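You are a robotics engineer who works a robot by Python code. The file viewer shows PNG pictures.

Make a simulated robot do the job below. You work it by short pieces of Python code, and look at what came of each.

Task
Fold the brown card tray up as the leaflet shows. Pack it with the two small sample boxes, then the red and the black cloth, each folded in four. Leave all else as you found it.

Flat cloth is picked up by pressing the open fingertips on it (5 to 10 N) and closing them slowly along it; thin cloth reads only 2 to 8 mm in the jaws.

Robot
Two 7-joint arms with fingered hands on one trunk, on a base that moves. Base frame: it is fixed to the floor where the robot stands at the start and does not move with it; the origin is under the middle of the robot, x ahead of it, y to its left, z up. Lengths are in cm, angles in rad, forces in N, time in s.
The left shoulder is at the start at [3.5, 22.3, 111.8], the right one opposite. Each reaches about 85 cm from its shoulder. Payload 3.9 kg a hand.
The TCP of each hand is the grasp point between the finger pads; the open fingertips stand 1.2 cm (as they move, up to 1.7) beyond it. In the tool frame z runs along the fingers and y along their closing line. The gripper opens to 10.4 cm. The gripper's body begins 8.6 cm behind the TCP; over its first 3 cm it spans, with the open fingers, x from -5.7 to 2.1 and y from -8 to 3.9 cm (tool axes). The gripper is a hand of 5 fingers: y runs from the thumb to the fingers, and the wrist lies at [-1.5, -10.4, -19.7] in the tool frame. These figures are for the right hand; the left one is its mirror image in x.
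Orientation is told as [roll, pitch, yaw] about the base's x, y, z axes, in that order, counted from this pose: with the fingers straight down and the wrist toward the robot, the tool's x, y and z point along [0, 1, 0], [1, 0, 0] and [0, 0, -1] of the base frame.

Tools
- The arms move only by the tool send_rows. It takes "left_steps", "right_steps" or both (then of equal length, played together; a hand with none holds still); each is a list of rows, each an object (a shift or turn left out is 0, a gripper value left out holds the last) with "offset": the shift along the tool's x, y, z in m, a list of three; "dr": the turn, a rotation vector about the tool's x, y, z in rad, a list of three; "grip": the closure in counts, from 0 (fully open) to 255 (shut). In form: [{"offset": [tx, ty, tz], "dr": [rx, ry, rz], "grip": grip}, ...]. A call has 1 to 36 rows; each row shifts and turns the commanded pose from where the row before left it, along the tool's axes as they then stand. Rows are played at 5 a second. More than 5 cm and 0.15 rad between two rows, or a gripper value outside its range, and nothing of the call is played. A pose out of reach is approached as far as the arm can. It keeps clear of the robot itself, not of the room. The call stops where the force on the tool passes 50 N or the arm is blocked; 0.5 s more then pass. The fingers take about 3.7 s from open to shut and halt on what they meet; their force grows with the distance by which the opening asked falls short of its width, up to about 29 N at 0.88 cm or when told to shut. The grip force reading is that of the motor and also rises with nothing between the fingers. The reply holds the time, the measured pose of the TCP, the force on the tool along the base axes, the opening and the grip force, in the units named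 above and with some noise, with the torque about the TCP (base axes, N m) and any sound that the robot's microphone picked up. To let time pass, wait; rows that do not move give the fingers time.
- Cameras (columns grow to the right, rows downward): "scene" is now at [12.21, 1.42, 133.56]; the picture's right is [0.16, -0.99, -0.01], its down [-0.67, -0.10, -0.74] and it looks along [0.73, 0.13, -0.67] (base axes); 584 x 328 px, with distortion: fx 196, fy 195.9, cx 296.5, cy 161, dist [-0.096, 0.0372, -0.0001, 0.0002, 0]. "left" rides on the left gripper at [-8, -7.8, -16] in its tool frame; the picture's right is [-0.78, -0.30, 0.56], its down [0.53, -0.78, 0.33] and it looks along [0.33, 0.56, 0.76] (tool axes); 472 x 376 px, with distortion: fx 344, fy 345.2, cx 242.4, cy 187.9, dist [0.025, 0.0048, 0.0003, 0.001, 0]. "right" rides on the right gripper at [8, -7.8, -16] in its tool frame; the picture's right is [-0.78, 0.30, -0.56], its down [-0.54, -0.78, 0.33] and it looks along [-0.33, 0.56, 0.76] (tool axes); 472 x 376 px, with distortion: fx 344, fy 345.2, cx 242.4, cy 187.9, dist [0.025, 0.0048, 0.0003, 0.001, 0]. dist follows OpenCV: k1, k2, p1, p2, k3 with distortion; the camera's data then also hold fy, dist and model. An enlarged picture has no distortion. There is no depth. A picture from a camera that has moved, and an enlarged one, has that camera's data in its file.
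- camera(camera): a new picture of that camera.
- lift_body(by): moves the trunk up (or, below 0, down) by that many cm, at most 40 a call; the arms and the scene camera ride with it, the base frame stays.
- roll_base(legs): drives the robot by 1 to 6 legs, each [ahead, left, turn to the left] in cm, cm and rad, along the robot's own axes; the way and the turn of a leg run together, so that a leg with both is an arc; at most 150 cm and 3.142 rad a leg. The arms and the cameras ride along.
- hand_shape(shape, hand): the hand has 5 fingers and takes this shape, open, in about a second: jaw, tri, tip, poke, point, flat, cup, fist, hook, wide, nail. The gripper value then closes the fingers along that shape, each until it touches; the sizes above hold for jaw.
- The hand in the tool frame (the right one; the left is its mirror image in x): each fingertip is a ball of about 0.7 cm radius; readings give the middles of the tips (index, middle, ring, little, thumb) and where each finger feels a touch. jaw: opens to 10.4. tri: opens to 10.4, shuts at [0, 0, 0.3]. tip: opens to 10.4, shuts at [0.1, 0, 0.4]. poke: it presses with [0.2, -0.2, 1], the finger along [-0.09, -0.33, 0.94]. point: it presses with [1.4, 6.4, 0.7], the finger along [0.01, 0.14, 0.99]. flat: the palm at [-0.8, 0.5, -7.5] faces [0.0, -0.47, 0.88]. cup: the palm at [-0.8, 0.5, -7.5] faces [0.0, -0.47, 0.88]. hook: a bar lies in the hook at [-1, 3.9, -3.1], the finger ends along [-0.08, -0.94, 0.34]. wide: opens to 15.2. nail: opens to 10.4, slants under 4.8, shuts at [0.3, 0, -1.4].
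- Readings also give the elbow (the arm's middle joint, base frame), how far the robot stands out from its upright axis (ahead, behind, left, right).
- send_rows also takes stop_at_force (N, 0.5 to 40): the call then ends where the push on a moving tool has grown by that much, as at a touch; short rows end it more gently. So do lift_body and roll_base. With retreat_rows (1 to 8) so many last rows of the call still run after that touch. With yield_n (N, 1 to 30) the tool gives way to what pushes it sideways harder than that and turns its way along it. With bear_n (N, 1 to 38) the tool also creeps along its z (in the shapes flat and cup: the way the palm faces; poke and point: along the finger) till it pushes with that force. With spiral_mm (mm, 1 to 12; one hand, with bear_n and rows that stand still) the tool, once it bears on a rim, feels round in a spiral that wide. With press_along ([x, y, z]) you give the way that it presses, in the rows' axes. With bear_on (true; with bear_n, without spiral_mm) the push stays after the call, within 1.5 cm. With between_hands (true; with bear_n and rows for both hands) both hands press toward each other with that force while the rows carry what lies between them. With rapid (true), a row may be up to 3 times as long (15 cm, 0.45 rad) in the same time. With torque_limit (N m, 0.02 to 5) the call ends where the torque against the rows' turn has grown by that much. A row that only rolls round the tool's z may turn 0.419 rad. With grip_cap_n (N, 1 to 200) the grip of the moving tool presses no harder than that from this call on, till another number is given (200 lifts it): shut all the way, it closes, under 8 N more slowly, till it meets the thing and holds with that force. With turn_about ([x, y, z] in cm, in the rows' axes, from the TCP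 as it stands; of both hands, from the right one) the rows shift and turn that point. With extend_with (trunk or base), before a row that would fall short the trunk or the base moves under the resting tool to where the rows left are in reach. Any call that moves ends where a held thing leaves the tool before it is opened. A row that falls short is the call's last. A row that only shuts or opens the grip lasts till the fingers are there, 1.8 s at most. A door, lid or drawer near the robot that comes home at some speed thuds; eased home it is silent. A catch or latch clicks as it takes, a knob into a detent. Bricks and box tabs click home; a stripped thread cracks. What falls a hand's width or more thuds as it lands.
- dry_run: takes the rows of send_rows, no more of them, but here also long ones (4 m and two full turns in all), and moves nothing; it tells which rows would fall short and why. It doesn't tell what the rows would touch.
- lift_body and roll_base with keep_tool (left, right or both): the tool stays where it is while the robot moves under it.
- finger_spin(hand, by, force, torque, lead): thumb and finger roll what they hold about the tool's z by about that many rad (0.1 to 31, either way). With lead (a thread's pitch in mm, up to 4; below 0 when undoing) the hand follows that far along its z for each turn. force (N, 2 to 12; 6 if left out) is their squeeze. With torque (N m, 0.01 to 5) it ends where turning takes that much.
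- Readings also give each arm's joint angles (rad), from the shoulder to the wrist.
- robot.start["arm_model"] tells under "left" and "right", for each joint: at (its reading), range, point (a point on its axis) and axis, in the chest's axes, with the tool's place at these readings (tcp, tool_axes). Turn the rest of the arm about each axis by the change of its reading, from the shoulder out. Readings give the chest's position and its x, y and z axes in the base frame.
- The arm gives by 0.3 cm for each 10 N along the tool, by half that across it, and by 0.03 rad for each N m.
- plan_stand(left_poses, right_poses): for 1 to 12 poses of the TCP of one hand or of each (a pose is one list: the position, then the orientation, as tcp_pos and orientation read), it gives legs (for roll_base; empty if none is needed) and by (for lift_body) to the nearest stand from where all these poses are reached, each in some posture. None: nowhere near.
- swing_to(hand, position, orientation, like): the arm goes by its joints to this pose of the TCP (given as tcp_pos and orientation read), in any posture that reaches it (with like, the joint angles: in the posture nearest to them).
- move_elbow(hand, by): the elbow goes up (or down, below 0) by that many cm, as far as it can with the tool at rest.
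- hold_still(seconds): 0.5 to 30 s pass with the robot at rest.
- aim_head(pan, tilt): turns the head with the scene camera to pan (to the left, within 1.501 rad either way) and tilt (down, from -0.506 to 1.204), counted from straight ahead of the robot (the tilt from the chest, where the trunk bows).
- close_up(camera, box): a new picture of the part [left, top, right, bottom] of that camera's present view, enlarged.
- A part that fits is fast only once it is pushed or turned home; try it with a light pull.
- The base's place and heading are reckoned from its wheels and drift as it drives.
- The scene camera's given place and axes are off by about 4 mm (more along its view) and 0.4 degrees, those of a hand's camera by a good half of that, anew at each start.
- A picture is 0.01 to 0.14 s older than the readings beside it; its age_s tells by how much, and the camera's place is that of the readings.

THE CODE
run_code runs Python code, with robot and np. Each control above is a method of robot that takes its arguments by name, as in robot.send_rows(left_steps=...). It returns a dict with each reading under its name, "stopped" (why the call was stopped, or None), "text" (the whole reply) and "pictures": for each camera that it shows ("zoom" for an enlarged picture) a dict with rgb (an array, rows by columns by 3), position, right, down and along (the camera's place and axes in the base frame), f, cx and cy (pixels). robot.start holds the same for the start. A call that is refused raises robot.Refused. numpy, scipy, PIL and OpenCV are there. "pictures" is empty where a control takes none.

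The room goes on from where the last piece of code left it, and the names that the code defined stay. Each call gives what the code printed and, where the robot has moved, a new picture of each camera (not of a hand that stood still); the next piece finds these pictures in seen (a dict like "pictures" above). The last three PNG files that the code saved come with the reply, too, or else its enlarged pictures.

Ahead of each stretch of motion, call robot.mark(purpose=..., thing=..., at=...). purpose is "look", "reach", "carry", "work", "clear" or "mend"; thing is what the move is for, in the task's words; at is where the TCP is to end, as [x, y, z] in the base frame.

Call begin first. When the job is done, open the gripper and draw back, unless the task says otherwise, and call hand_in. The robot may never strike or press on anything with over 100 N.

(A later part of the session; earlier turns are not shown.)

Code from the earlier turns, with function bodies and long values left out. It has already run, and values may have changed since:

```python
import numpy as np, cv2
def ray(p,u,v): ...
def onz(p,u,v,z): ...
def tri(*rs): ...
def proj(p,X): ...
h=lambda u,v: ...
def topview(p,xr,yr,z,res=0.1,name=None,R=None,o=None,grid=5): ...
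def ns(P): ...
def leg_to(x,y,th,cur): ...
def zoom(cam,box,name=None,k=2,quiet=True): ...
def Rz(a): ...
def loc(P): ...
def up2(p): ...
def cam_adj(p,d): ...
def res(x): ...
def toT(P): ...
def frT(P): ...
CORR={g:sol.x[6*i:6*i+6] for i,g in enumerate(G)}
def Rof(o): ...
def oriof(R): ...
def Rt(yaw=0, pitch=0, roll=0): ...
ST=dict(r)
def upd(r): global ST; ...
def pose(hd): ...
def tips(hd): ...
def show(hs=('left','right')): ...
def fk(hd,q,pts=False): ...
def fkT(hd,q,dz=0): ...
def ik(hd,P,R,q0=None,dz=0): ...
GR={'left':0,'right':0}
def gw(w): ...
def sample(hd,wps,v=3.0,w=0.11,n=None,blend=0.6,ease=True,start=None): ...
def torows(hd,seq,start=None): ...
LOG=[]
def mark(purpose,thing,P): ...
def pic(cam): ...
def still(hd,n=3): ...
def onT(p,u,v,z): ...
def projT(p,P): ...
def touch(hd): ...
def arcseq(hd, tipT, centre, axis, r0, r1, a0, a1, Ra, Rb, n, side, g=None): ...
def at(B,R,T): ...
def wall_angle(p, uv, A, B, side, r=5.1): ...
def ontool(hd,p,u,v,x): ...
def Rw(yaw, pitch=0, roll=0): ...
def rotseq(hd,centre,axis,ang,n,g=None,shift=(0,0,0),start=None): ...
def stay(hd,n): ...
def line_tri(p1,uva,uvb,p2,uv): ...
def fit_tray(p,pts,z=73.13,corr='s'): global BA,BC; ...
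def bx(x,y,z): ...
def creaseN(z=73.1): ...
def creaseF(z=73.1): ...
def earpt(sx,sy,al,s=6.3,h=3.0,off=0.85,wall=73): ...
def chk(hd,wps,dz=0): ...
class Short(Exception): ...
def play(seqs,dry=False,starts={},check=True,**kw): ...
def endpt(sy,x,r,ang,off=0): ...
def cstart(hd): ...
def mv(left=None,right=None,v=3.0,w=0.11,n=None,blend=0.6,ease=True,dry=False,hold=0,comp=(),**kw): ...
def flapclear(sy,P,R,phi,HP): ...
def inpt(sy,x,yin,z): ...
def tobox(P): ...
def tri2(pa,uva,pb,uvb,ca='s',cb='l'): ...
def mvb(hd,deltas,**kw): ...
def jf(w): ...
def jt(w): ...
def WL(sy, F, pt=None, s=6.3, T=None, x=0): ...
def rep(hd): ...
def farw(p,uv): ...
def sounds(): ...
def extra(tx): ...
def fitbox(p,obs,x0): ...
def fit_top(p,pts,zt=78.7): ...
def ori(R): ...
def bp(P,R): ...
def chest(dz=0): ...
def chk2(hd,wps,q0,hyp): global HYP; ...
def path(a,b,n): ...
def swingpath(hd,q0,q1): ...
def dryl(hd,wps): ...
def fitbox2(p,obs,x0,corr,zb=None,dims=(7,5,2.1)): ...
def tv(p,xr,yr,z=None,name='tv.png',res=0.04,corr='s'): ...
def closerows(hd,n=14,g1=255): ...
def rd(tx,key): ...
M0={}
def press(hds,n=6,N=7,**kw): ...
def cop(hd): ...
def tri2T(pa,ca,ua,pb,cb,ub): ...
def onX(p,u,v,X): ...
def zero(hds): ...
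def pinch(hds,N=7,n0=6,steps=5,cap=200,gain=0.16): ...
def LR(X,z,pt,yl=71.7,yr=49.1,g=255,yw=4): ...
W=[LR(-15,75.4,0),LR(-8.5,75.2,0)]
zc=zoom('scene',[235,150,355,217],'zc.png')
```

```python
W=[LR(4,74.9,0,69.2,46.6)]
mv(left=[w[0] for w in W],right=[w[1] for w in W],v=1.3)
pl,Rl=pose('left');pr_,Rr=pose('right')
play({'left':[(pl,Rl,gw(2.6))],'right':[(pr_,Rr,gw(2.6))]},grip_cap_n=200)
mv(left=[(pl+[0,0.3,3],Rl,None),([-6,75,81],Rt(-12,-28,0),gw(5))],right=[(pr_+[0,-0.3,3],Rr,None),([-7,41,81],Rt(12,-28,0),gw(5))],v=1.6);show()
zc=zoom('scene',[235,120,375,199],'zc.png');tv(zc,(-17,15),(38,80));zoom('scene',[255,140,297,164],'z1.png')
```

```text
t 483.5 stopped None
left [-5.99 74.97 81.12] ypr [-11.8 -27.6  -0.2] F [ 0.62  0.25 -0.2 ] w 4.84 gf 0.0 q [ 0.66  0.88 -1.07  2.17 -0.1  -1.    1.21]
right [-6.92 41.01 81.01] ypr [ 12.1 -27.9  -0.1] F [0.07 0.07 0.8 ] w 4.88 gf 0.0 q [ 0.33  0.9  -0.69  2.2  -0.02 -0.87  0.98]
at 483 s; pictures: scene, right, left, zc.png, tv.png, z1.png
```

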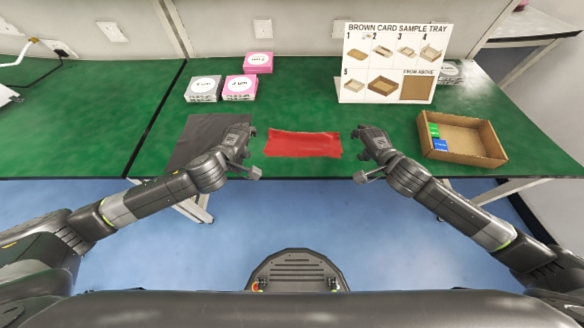

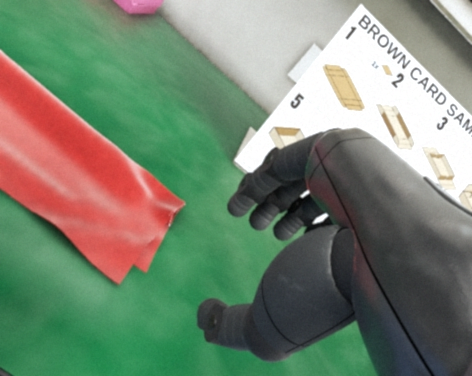

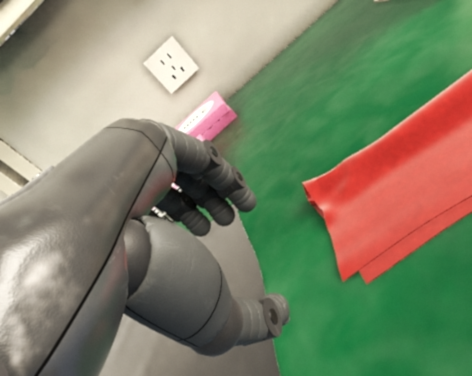

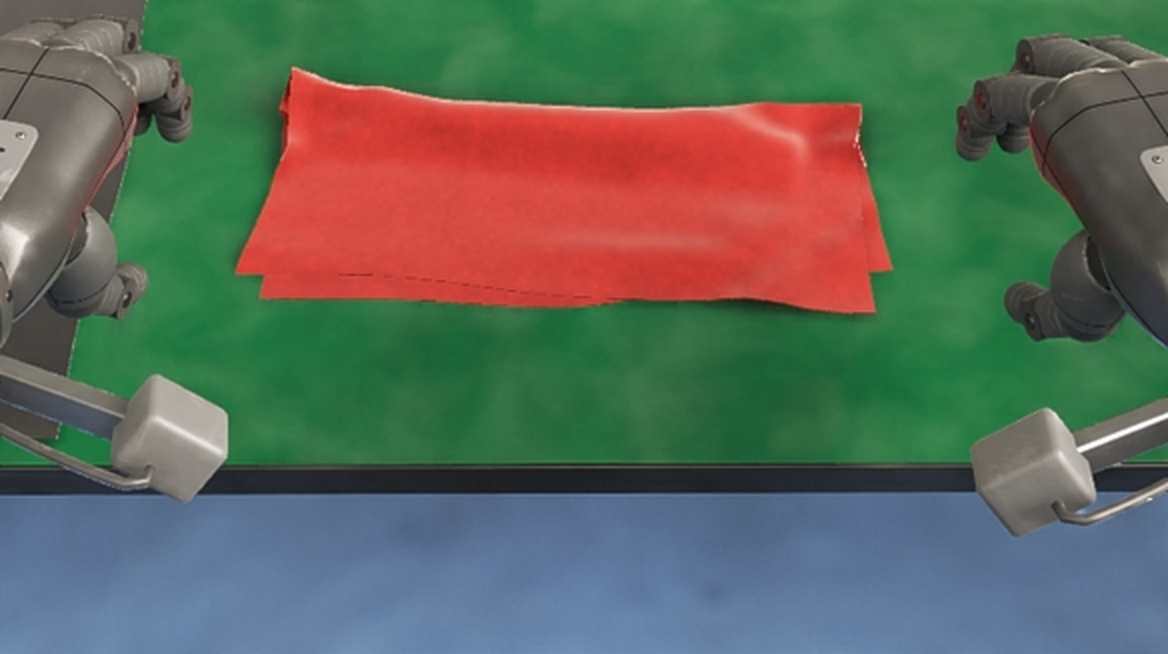

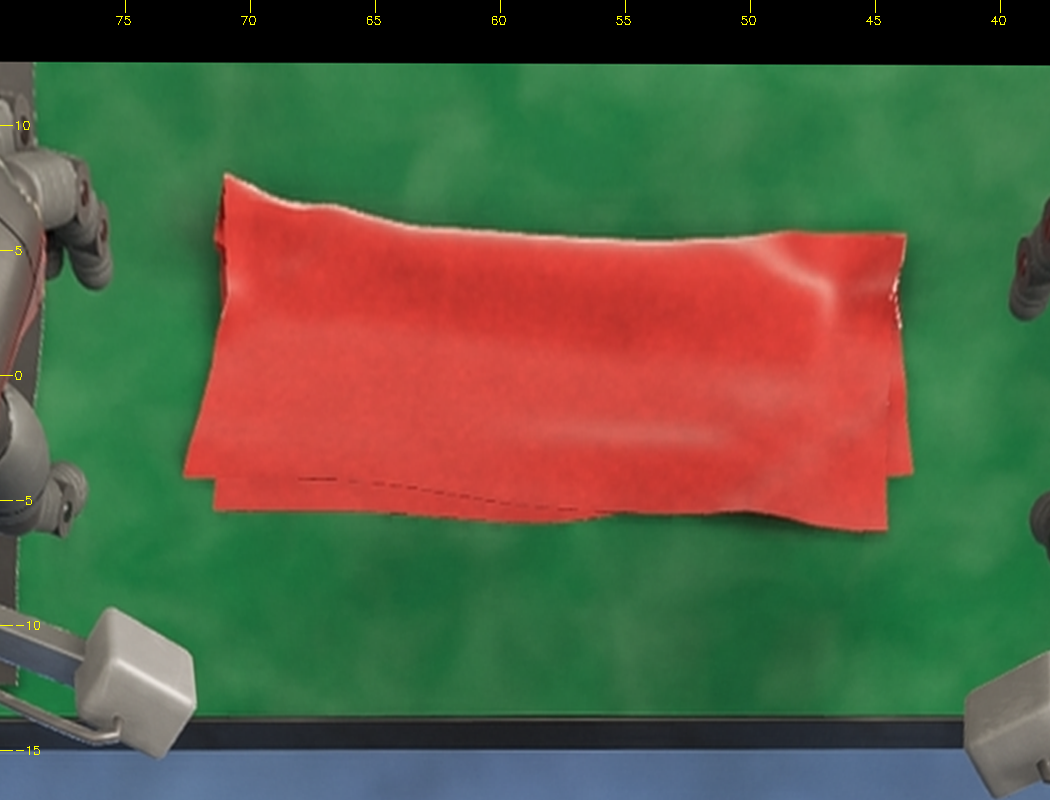

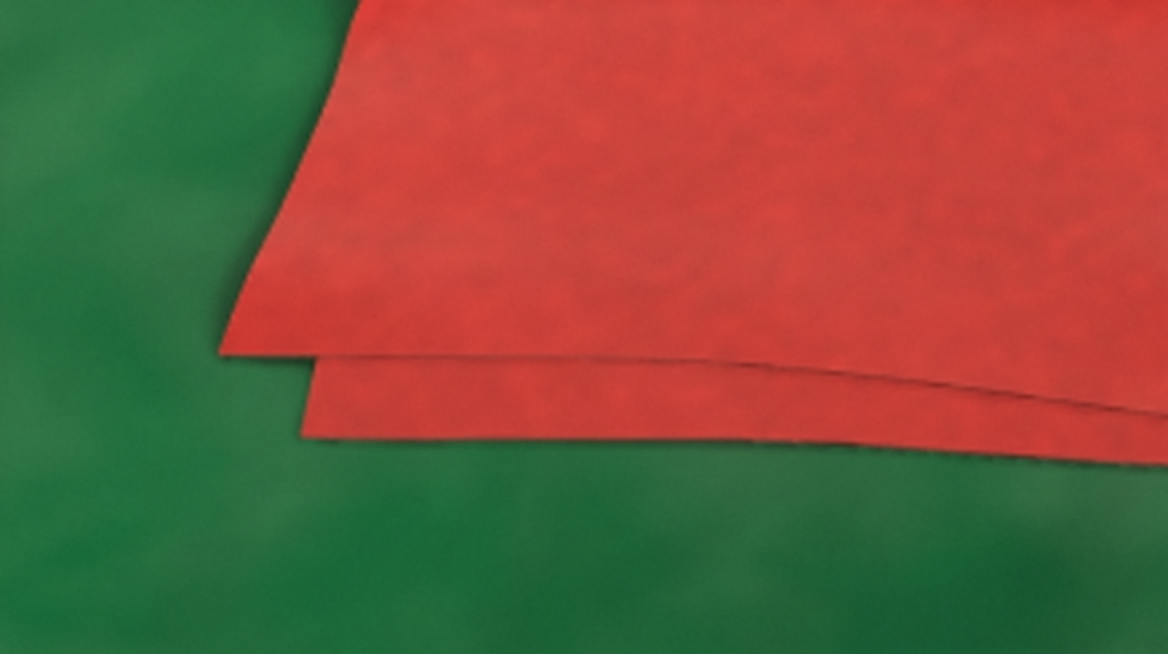

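```python
prr=cam_adj(seen['right'],CORR['r']);print(onT(prr,119,284,73.2),onT(prr,146,272,73.15))
TH=np.array([0,-1.0,0.3])
RR=Rt(10,-25);T0=np.array([-5.35,45.85,74.6])
mark('mend','red cloth',[-11.5,48.3,74.5])
mv(right=[(at(T0+[0,-0.5,2.5],RR,TH),RR,gw(0.6)),(at(T0,RR,TH),RR,None)],v=1.2,blend=0.5,hold=2)
print(tips('right')[[0,1,4]].round(2))
zero(['right']);press(['right'],5,3.5);print(tips('right')[[0,1,4]].round(2))
p,R=pose('right')
mv(right=[(p+[-6.2,2.4,0],Rt(5,-25),None)],v=0.8,bear_n=3.5,press_along=(R.T@[0,0,-1]).tolist());show()
zc=zoom('scene',[235,120,375,199],'zc.png');tv(zc,(-17,15),(38,80));
```

```text
[-6.17 44.5  73.2 ] [-3.9  43.45 73.15]
[[-3.66 46.79 75.44]
 [-3.35 45.22 75.39]
 [-5.46 45.87 74.57]]
code131:11: RuntimeWarning: divide by zero encountered in divide
  c=np.array([-M[1],M[0],0])/F[2]*100;print(hd,'F',F.round(1),'centre of push (tool x,y)',(pose(hd)[1].T@c)[:2].round(1))
code131:11: RuntimeWarning: invalid value encountered in divide
  c=np.array([-M[1],M[0],0])/F[2]*100;print(hd,'F',F.round(1),'centre of push (tool x,y)',(pose(hd)[1].T@c)[:2].round(1))
code131:11: RuntimeWarning: invalid value encountered in matmul
  c=np.array([-M[1],M[0],0])/F[2]*100;print(hd,'F',F.round(1),'centre of push (tool x,y)',(pose(hd)[1].T@c)[:2].round(1))
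right F [-0.1  0.1  0. ] centre of push (tool x,y) [nan nan]
[[-3.54 46.72 75.18]
 [-3.23 45.15 75.13]
 [-5.34 45.81 74.31]]
t 490.1 stopped None
left [-6.02 75.02 81.12] ypr [-11.8 -27.7  -0.2] F [ 0.48  0.24 -0.2 ] w 4.84 gf 0.0 q [ 0.66  0.88 -1.07  2.17 -0.1  -1.    1.2 ]
right [-10.68  48.45  74.63] ypr [  4.7 -24.9   0.1] F [ 0.51 -0.18  3.6 ] w 0.73 gf 0.1 q [ 0.22  0.57 -0.81  2.14 -0.38 -1.09  1.02]
  > right_touch: [-, -, -, -, [0.37, -1.31, 1.16]]
at 490 s; pictures: scene, right, zc.png, tv.png
```

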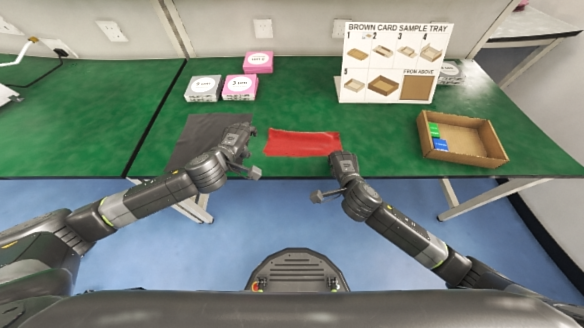

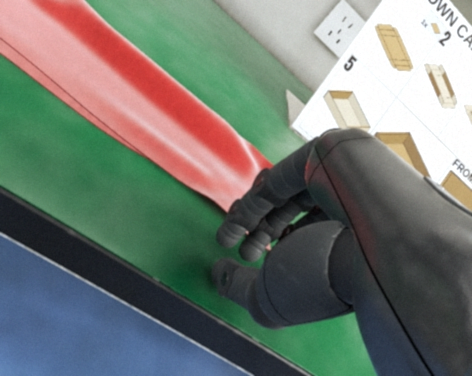

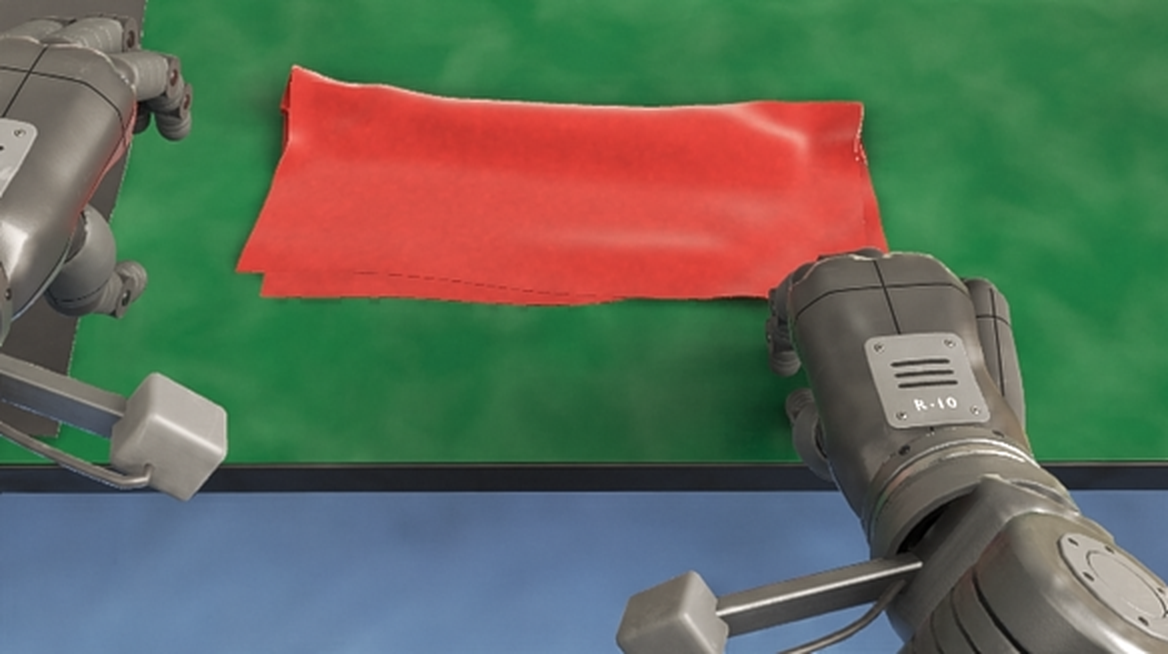

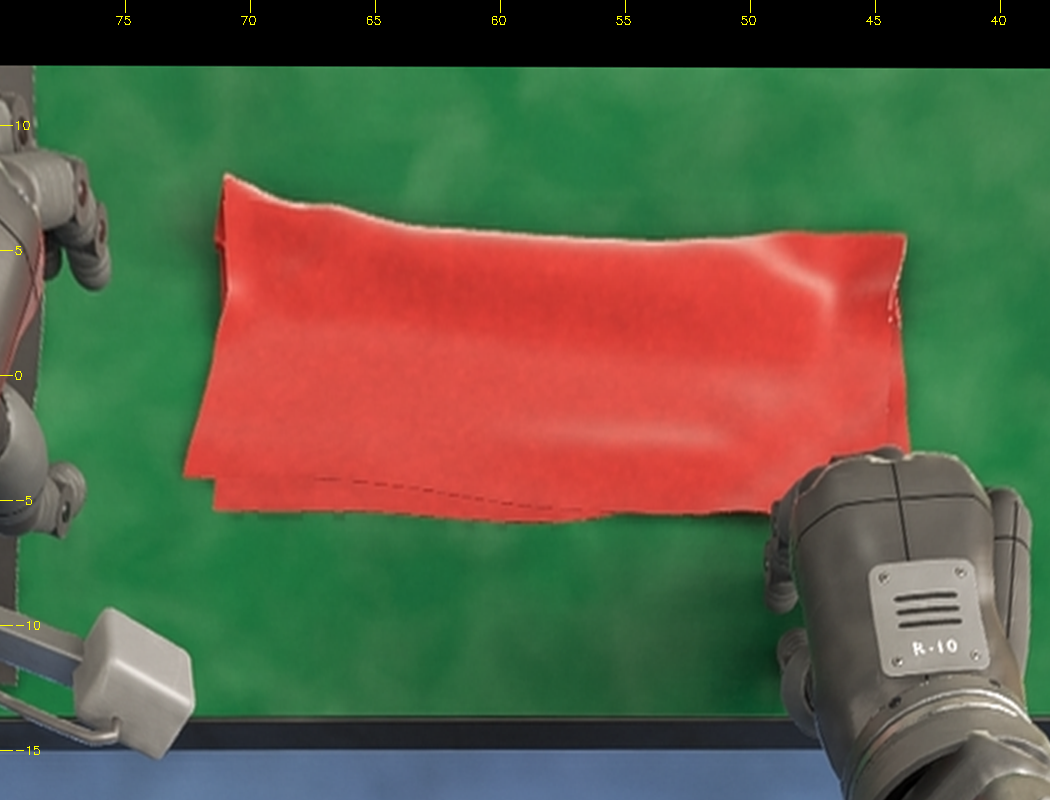

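```python
DOWN=lambda hd:(pose(hd)[1].T@[0,0,-1]).tolist()
def bear(hds,N=4,need=2.2,n=3,tries=4):
    for i in range(tries):
        r=upd(robot.send_rows(**{hd+'_steps':still(hd,n) for hd in hds},bear_n=N,press_along=DOWN(hds[-1])));LOG.append(r['text'])
        F=[ST[hd+'_force'][2]-M0[hd][0][2] for hd in hds]
        if min(F)>need: break
    print('bear',i,np.round(F,1),[tips(hd)[[0,1,4]].round(2).tolist() for hd in hds]);return min(F)>need
p,R=pose('right');RR=Rt(10,-25);T0=np.array([-5.3,45.85,73.98])
mv(right=[(p+[0.3,0,1.2],R,None),(at(T0+[-0.5,0.2,1.3],RR,TH),RR,None),(at(T0+[0,0,0.5],RR,TH),RR,None)],v=1.3,blend=0.4,comp=['right'],hold=1)
zero(['right']);mv(right=[(at(T0,RR,TH),RR,None)],n=2)
if bear(['right']):
    p,R=pose('right')
    mv(right=[(p+[-6.2,2.4,0],Rt(5,-25),None)],v=0.8,bear_n=3.5,press_along=DOWN('right'));show()
zc=zoom('scene',[235,120,375,199],'zc.png');tv(zc,(-17,15),(38,80));
```

```text
bear 0 [3.6] [[[-3.62, 46.69, 74.84], [-3.32, 45.12, 74.79], [-5.28, 45.98, 74.03]]]
t 496.4 stopped None
left [-6.02 75.05 81.06] ypr [-11.8 -27.7  -0.2] F [ 0.62  0.39 -0.3 ] w 4.84 gf 0.0 q [ 0.66  0.88 -1.07  2.17 -0.1  -1.    1.21]
right [-10.73  48.41  74.75] ypr [  5.1 -25.1  -0.1] F [ 0.74 -0.53  4.  ] w 0.73 gf 0.0 q [ 0.19  0.56 -0.77  2.14 -0.37 -1.07  0.98]
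  > right_touch: [-, -, -, -, [0.31, -1.41, 1.2]]
at 496 s; pictures: scene, zc.png, tv.png
```

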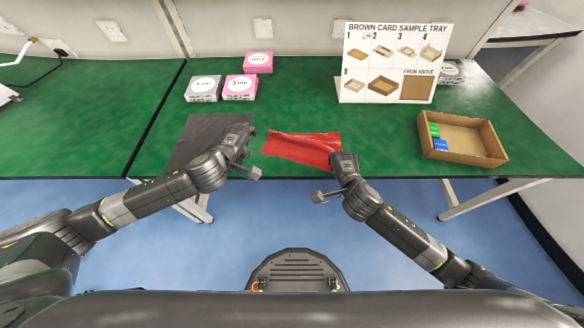

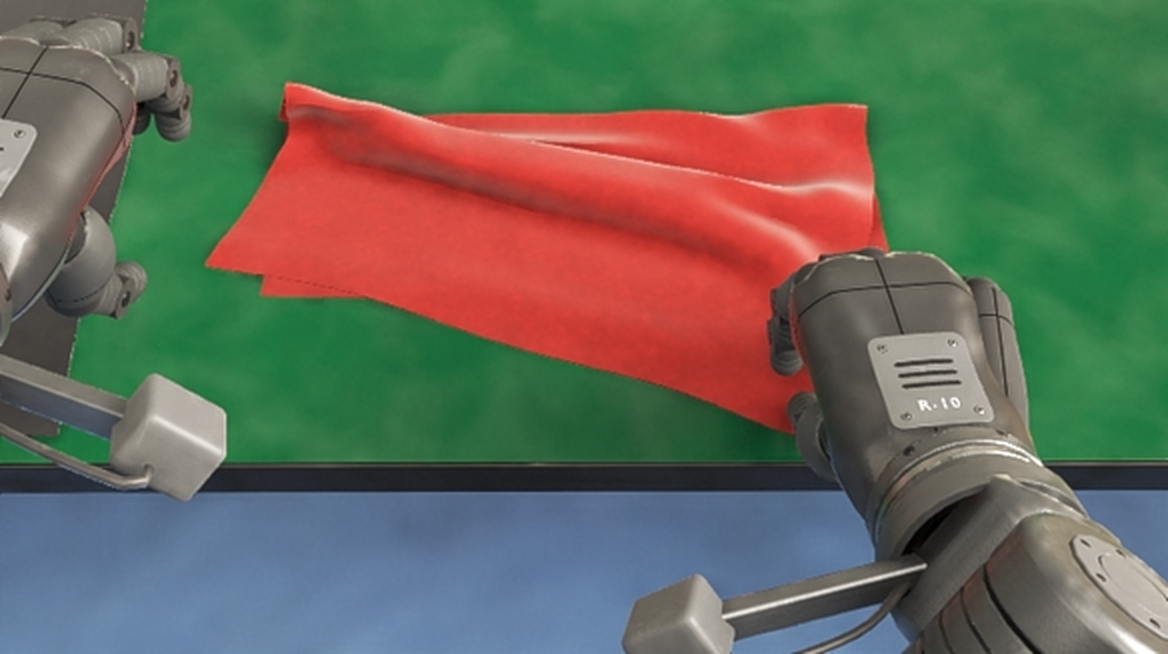

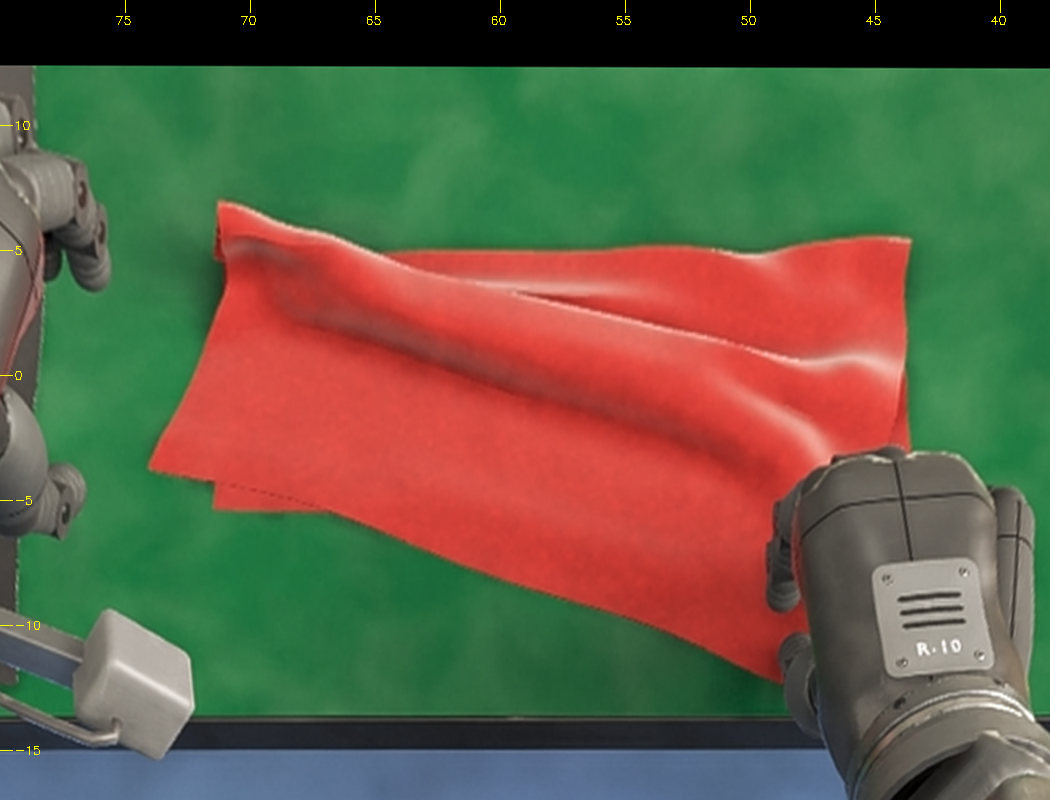

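```python
RL=Rt(-10,-25);T0=np.array([-2.9,72.65,73.98])
mark('mend','red cloth',[-10.7,74,74.7])
mv(left=[(at(T0+[-0.3,0.5,3],RL,TH),RL,gw(0.6)),(at(T0+[0,0,0.5],RL,TH),RL,None)],v=1.3,blend=0.4,hold=1)
zero(['left']);mv(left=[(at(T0,RL,TH),RL,None)],n=2)
if bear(['left']):
    p,R=pose('left')
    mv(left=[(p+[-4.3,1.0,0],Rt(-6,-25),None),(p+[-8.6,1.35,0],Rt(-2,-25),None)],v=0.8,bear_n=3.5,press_along=DOWN('left'));show()
zc=zoom('scene',[235,120,375,199],'zc.png');tv(zc,(-17,15),(38,80));
```

```text
bear 0 [4.3] [[[-1.22, 71.76, 74.67], [-0.87, 73.5, 74.71], [-2.93, 72.7, 73.92]]]
t 504.3 stopped None
left [-10.69  73.82  74.78] ypr [ -1.7 -25.2  -0.2] F [1.31 0.57 4.2 ] w 0.66 gf 0.0 q [ 0.42  0.73 -1.07  2.15 -0.38 -1.2   1.29]
right [-10.8   48.43  74.75] ypr [  5.1 -25.1   0. ] F [ 0.57 -0.11  3.9 ] w 0.68 gf 0.0 q [ 0.19  0.56 -0.77  2.14 -0.37 -1.07  0.98]
  > left_touch: [-, -, -, -, [-0.3, -1.52, 1.26]]
  > right_touch: [-, -, -, -, [0.31, -1.38, 1.16]]
at 504 s; pictures: scene, left, zc.png, tv.png
```

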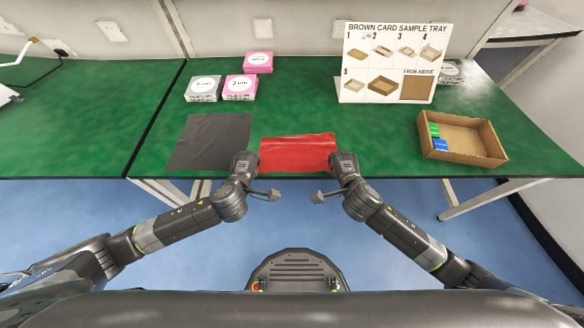

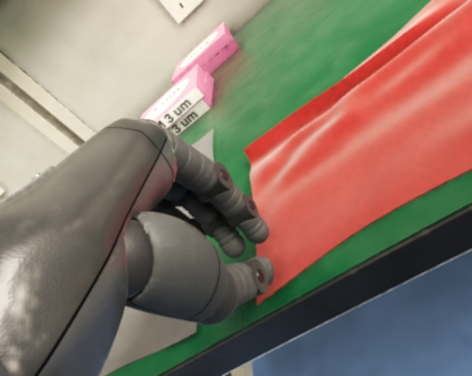

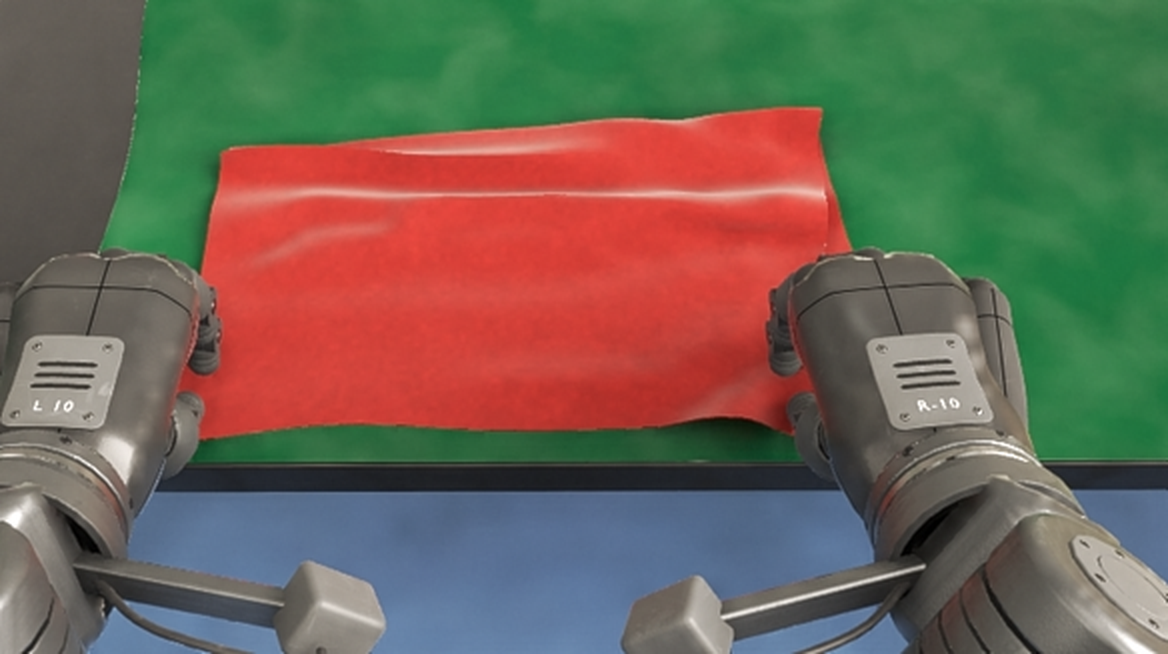

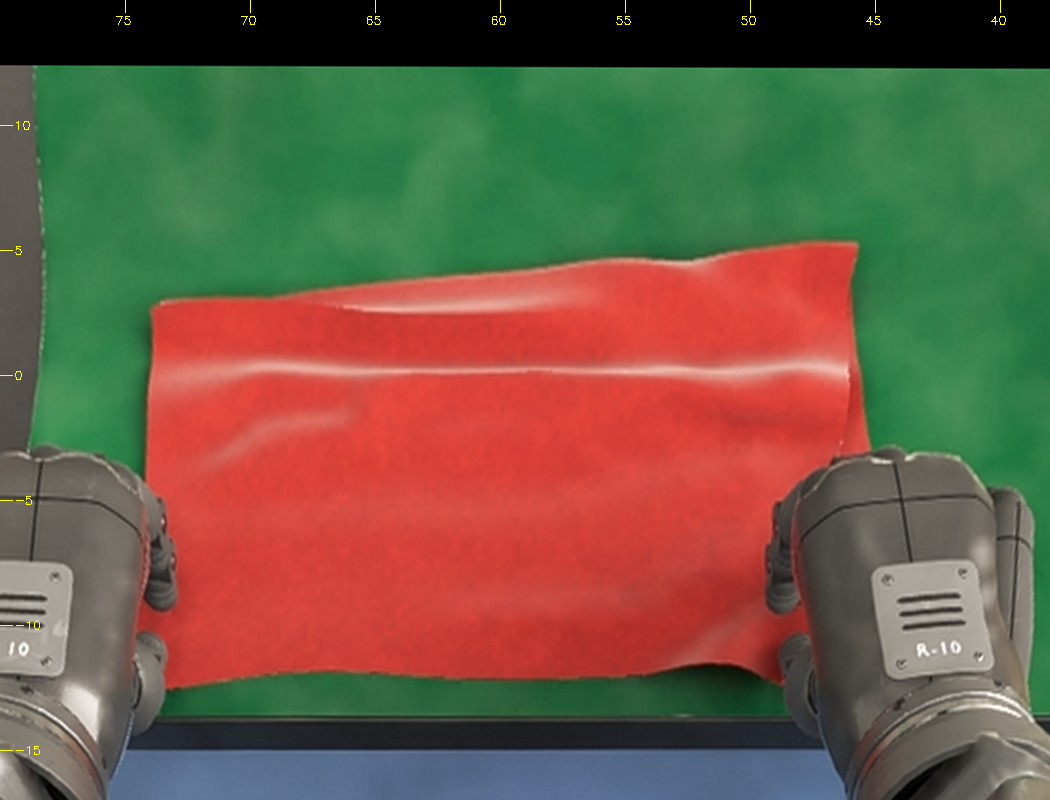

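```python
def FP(hd,X,Y,z,pt,w,yw=0,g=None):
    # pose by the middle of index and middle fingertips
    R=Rt(yw,pt);return (at([X,Y,z],R,np.array([0,w/2+0.68,0.4])),R,gw(w) if g is None else g)
def TP(hd,X,Y,z,pt,w,yw=0):
    R=Rt(yw,pt);return (at([X,Y,z],R,np.array([0,-w/2-0.78,0.3])),R,gw(w))
YY={'left':73.0,'right':49.3}
W={}
for hd in YY:
    t0=tips(hd)[4];Y=YY[hd]
    W[hd]=[TP(hd,t0[0]-0.2,t0[1],75.3,-25,0.8),TP(hd,-16.6,Y,74.3,-36,3.2),FP(hd,-11,Y,75.8,-50,6.5),FP(hd,-9.7,Y,74.9,-50,6.5),FP(hd,-9.6,Y,74.45,-50,6.5)]
mark('reach','red cloth',W['right'][-1][0])
for hd in YY: dryl(hd,W[hd]+[FP(hd,-13,YY[hd],73.9,-65,5),FP(hd,-13.7,YY[hd],74.3,-65,0)])
mv(**W,v=1.3,w=0.09,blend=0.4,comp=['left','right'],hold=1);show()
print([tips(hd)[[0,1,4]].round(2).tolist() for hd in YY])
zoom('left',[130,130,380,330],'zl.png');zoom('right',[100,130,350,330],'zr.png')
```

```text
every row is in reach
left fingertips at the last pose, as now bent (base frame): [[65.3, -31.3, 74.4], [64.2, -30.0, 74.4], [62.9, -29.1, 74.6], [61.0, -28.5, 75.3], [64.2, -31.5, 72.5]]
every row is in reach
right fingertips at the last pose, as now bent (base frame): [[80.4, -48.0, 74.5], [81.6, -49.3, 74.5], [82.4, -50.7, 74.7], [82.7, -52.5, 75.4], [80.1, -49.1, 72.6]]
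t 508.8 stopped None
left [-12.47  72.97  71.66] ypr [ -0.2 -49.9   0.3] F [ 0.96  0.62 -0.4 ] w 6.38 gf 0.1 q [ 0.23  0.64 -1.18  1.89 -1.24 -1.15  1.79]
right [-12.4   49.23  71.84] ypr [ -0.1 -49.9  -0.1] F [ 0.3  -0.27  0.9 ] w 6.38 gf 0.1 q [-0.03  0.46 -0.84  1.88 -1.38 -0.89  1.66]
[[[-9.68, 72.21, 74.39], [-9.54, 74.05, 74.48], [-14.9, 72.97, 68.41]], [[-9.56, 49.84, 74.48], [-9.62, 48.15, 74.62], [-14.74, 49.23, 68.57]]]
at 509 s; pictures: scene, right, left, zl.png, zr.png
```

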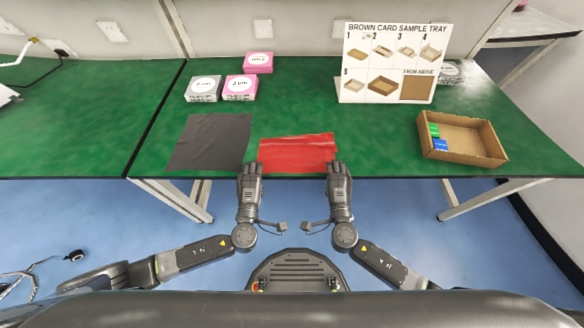

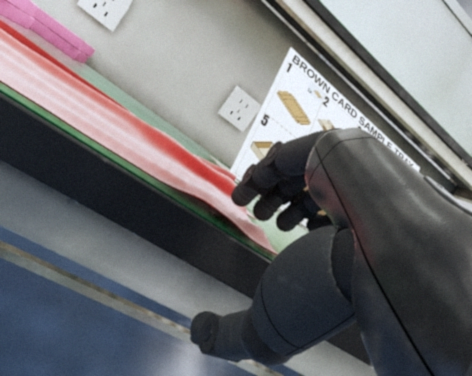

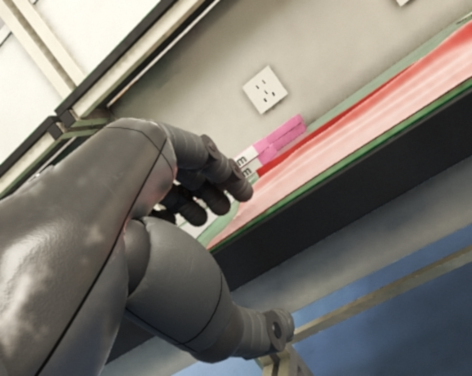

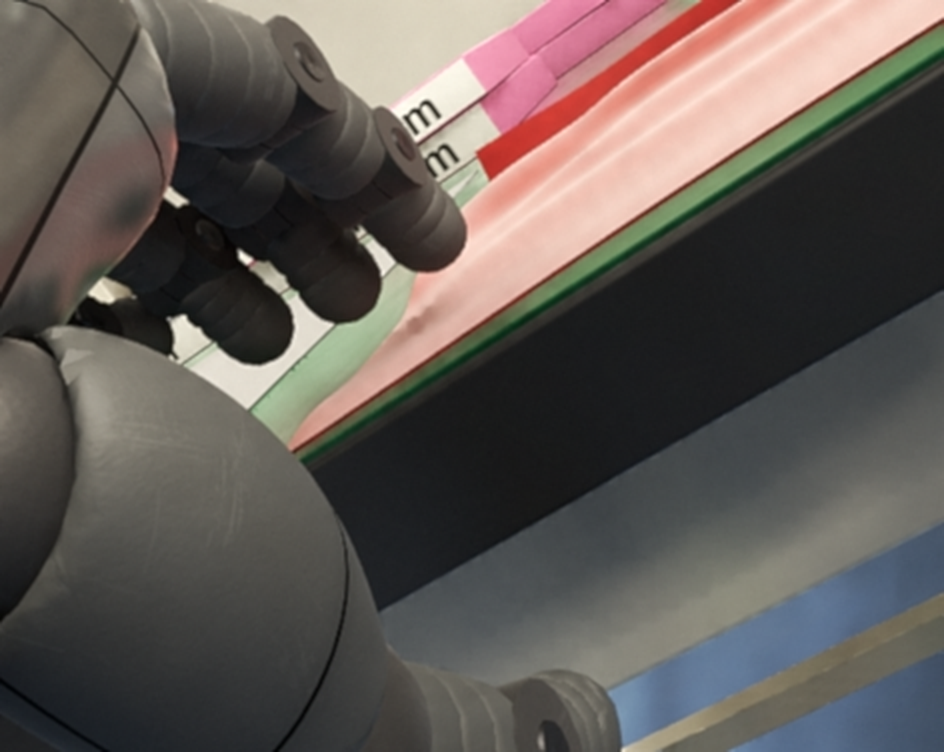

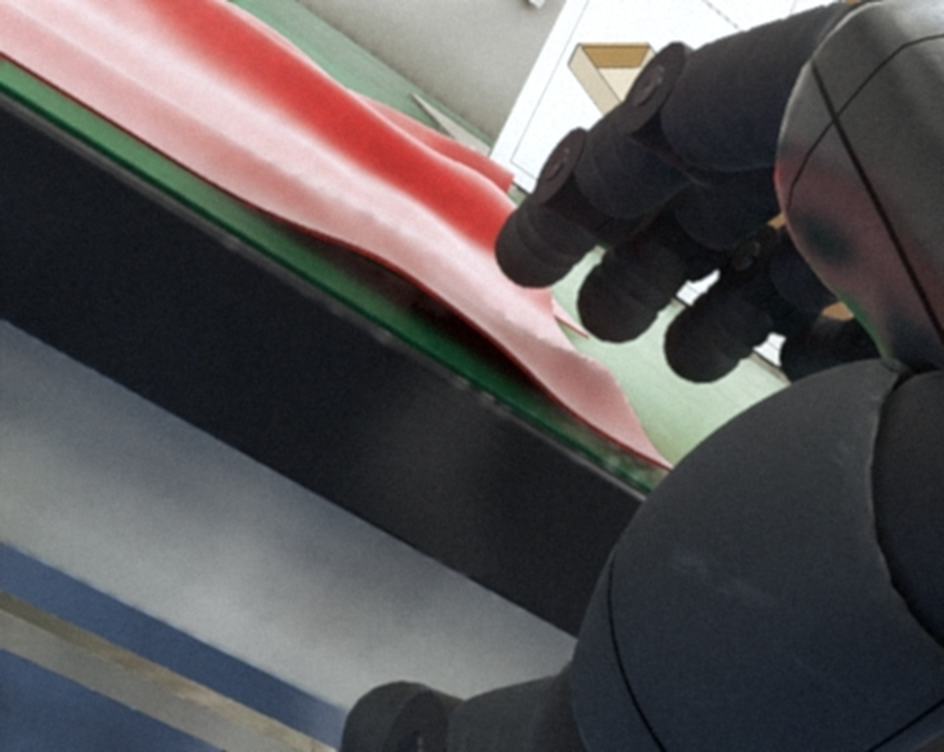

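```python
zero(['left','right'])
mv(**{hd:[FP(hd,-9.6,YY[hd],73.93,-50,6.5)] for hd in YY},n=2)
if bear(['left','right']):
    mark('work','red cloth',FP('right',-13,49.3,73.9,-62,6.5)[0])
    mv(**{hd:[FP(hd,-13.0,YY[hd],tips(hd)[:2,2].mean(),-62,6.5)] for hd in YY},v=0.6,w=0.04,bear_n=3.5,press_along=DOWN('right'));show()
print([tips(hd)[[0,1,4]].round(2).tolist() for hd in YY])
zc=zoom('scene',[235,130,355,198],'zc.png');zl=zoom('left',[130,130,380,330],'zl.png');zr=zoom('right',[100,130,350,330],'zr.png')
```

```text
bear 1 [5.7 3.5] [[[-9.58, 72.52, 73.76], [-9.58, 74.12, 73.82], [-14.74, 72.98, 67.49]], [[-9.68, 49.88, 73.7], [-9.48, 48.18, 73.8], [-14.8, 49.3, 67.62]]]
t 513.9 stopped None
left [-15.27  73.02  70.48] ypr [  0.2 -61.4  -0. ] F [1.35 0.   2.3 ] w 6.6 gf 0.1 q [ 0.17  0.6  -1.24  1.72 -1.58 -1.28  2.03]
right [-15.27  49.31  70.51] ypr [ -0.2 -62.2   0.5] F [ 0.61 -0.82  2.5 ] w 6.34 gf 0.1 q [-0.04  0.46 -0.95  1.7  -1.8  -1.06  2.05]
[[[-12.93, 72.36, 73.71], [-13.01, 74.15, 73.64], [-16.91, 72.99, 66.71]], [[-13.11, 49.87, 73.8], [-12.95, 48.17, 73.68], [-16.86, 49.31, 66.81]]]
at 514 s; pictures: scene, right, left, zc.png, zl.png, zr.png
```

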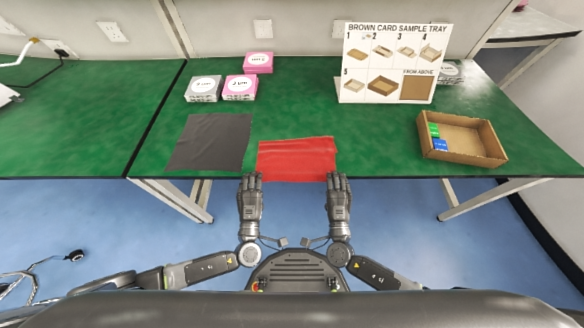

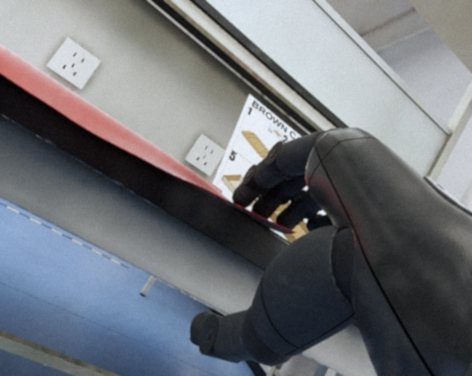

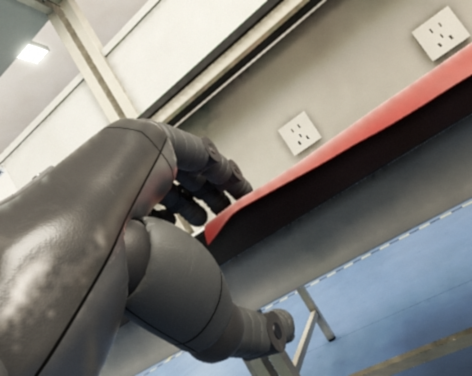

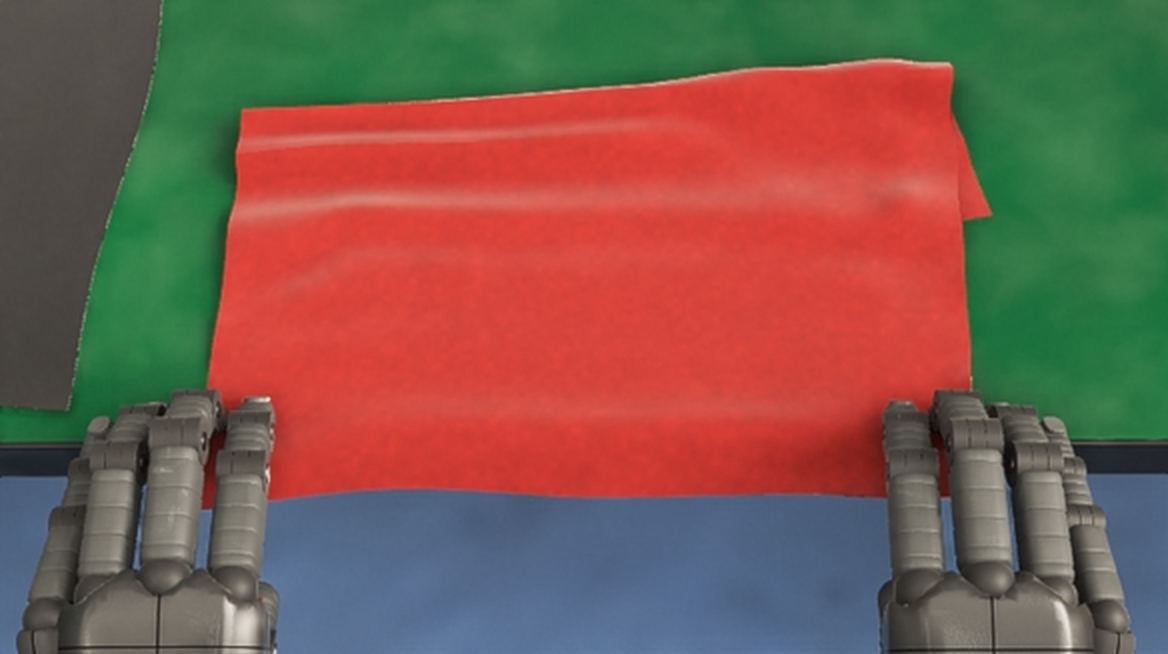

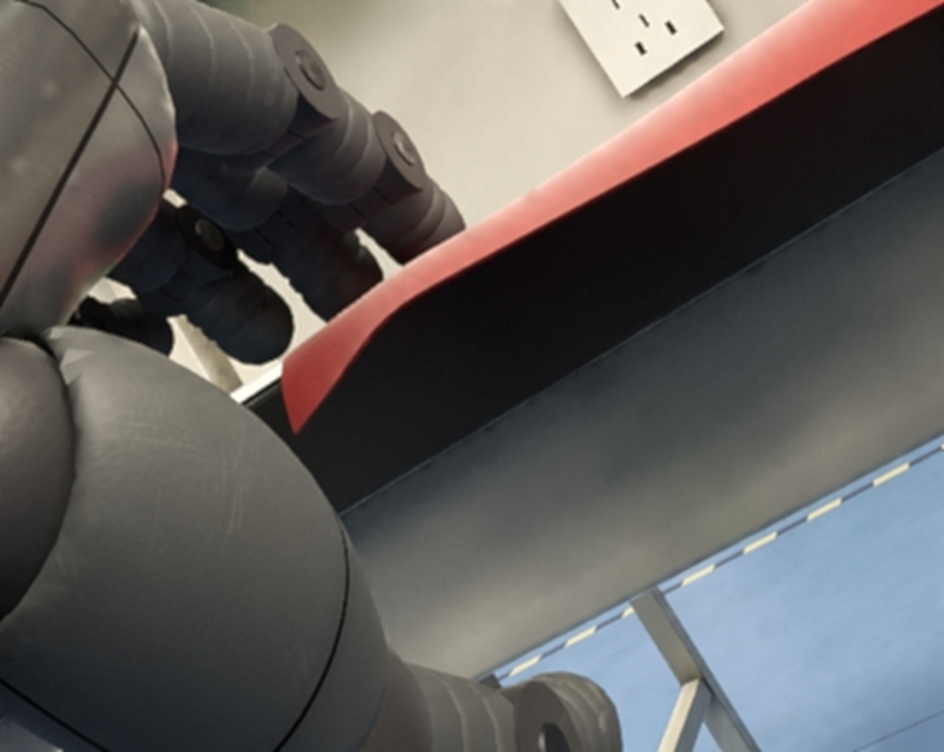

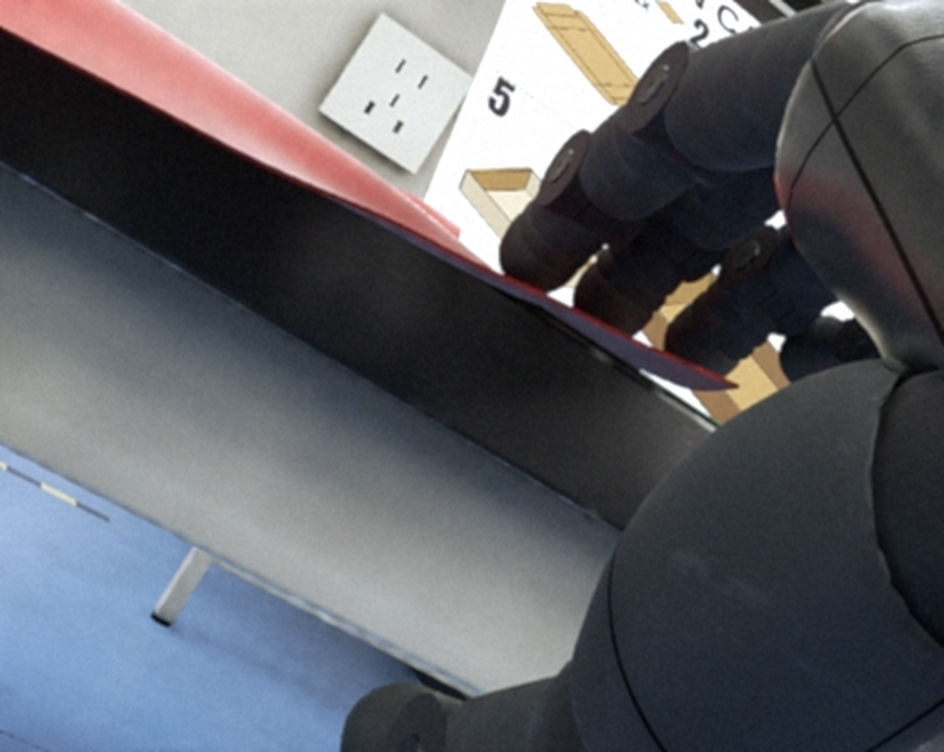

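```python
YY={'left':73.0,'right':49.0}
mv(**{hd:[FP(hd,-13.1,YY[hd],74.25,-62,5.5),FP(hd,-13.7,YY[hd],74.35,-62,2.2),FP(hd,-13.85,YY[hd],74.35,-62,0.8)] for hd in YY},v=0.6,ease=False,blend=0.3,comp=['left','right'],grip_cap_n=10)
GR['left']=GR['right']=255
r=upd(robot.send_rows(left_steps=still('left',2),right_steps=still('right',2),grip_cap_n=10));LOG.append(r['text']);show()
print([tips(hd)[[0,1,4]].round(2).tolist() for hd in YY]);print([np.array(ST[hd+'_fingertips'])[[0,1,4]].tolist() for hd in YY])
zc=zoom('scene',[235,130,355,198],'zc.png');zl=zoom('left',[130,130,380,330],'zl.png');zr=zoom('right',[100,130,350,330],'zr.png')
```

```text
t 519.1 stopped None
left [-14.63  73.    73.65] ypr [ -0.4 -62.    0. ] F [ 1.4   0.22 -0.2 ] w 0.33 gf 10.2 q [ 0.18  0.64 -1.22  1.83 -1.54 -1.25  1.95]
right [-14.53  48.98  73.74] ypr [ -0.  -61.8   0.3] F [0.42 0.02 3.  ] w 0.0 gf 10.2 q [-0.05  0.49 -0.91  1.83 -1.72 -1.    1.94]
[[[-14.0, 72.4, 73.96], [-14.07, 74.11, 74.11], [-14.76, 73.02, 72.95]], [[-13.92, 49.74, 73.81], [-13.91, 47.76, 73.86], [-14.4, 48.88, 73.07]]]
[[[-0.6, 0.57, 0.42], [1.11, 0.67, 0.27], [0.01, -0.68, 0.22]], [[0.76, 0.35, 0.51], [-1.22, 0.4, 0.49], [-0.1, -0.53, 0.43]]]
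at 519 s; pictures: scene, right, left, zc.png, zl.png, zr.png
```

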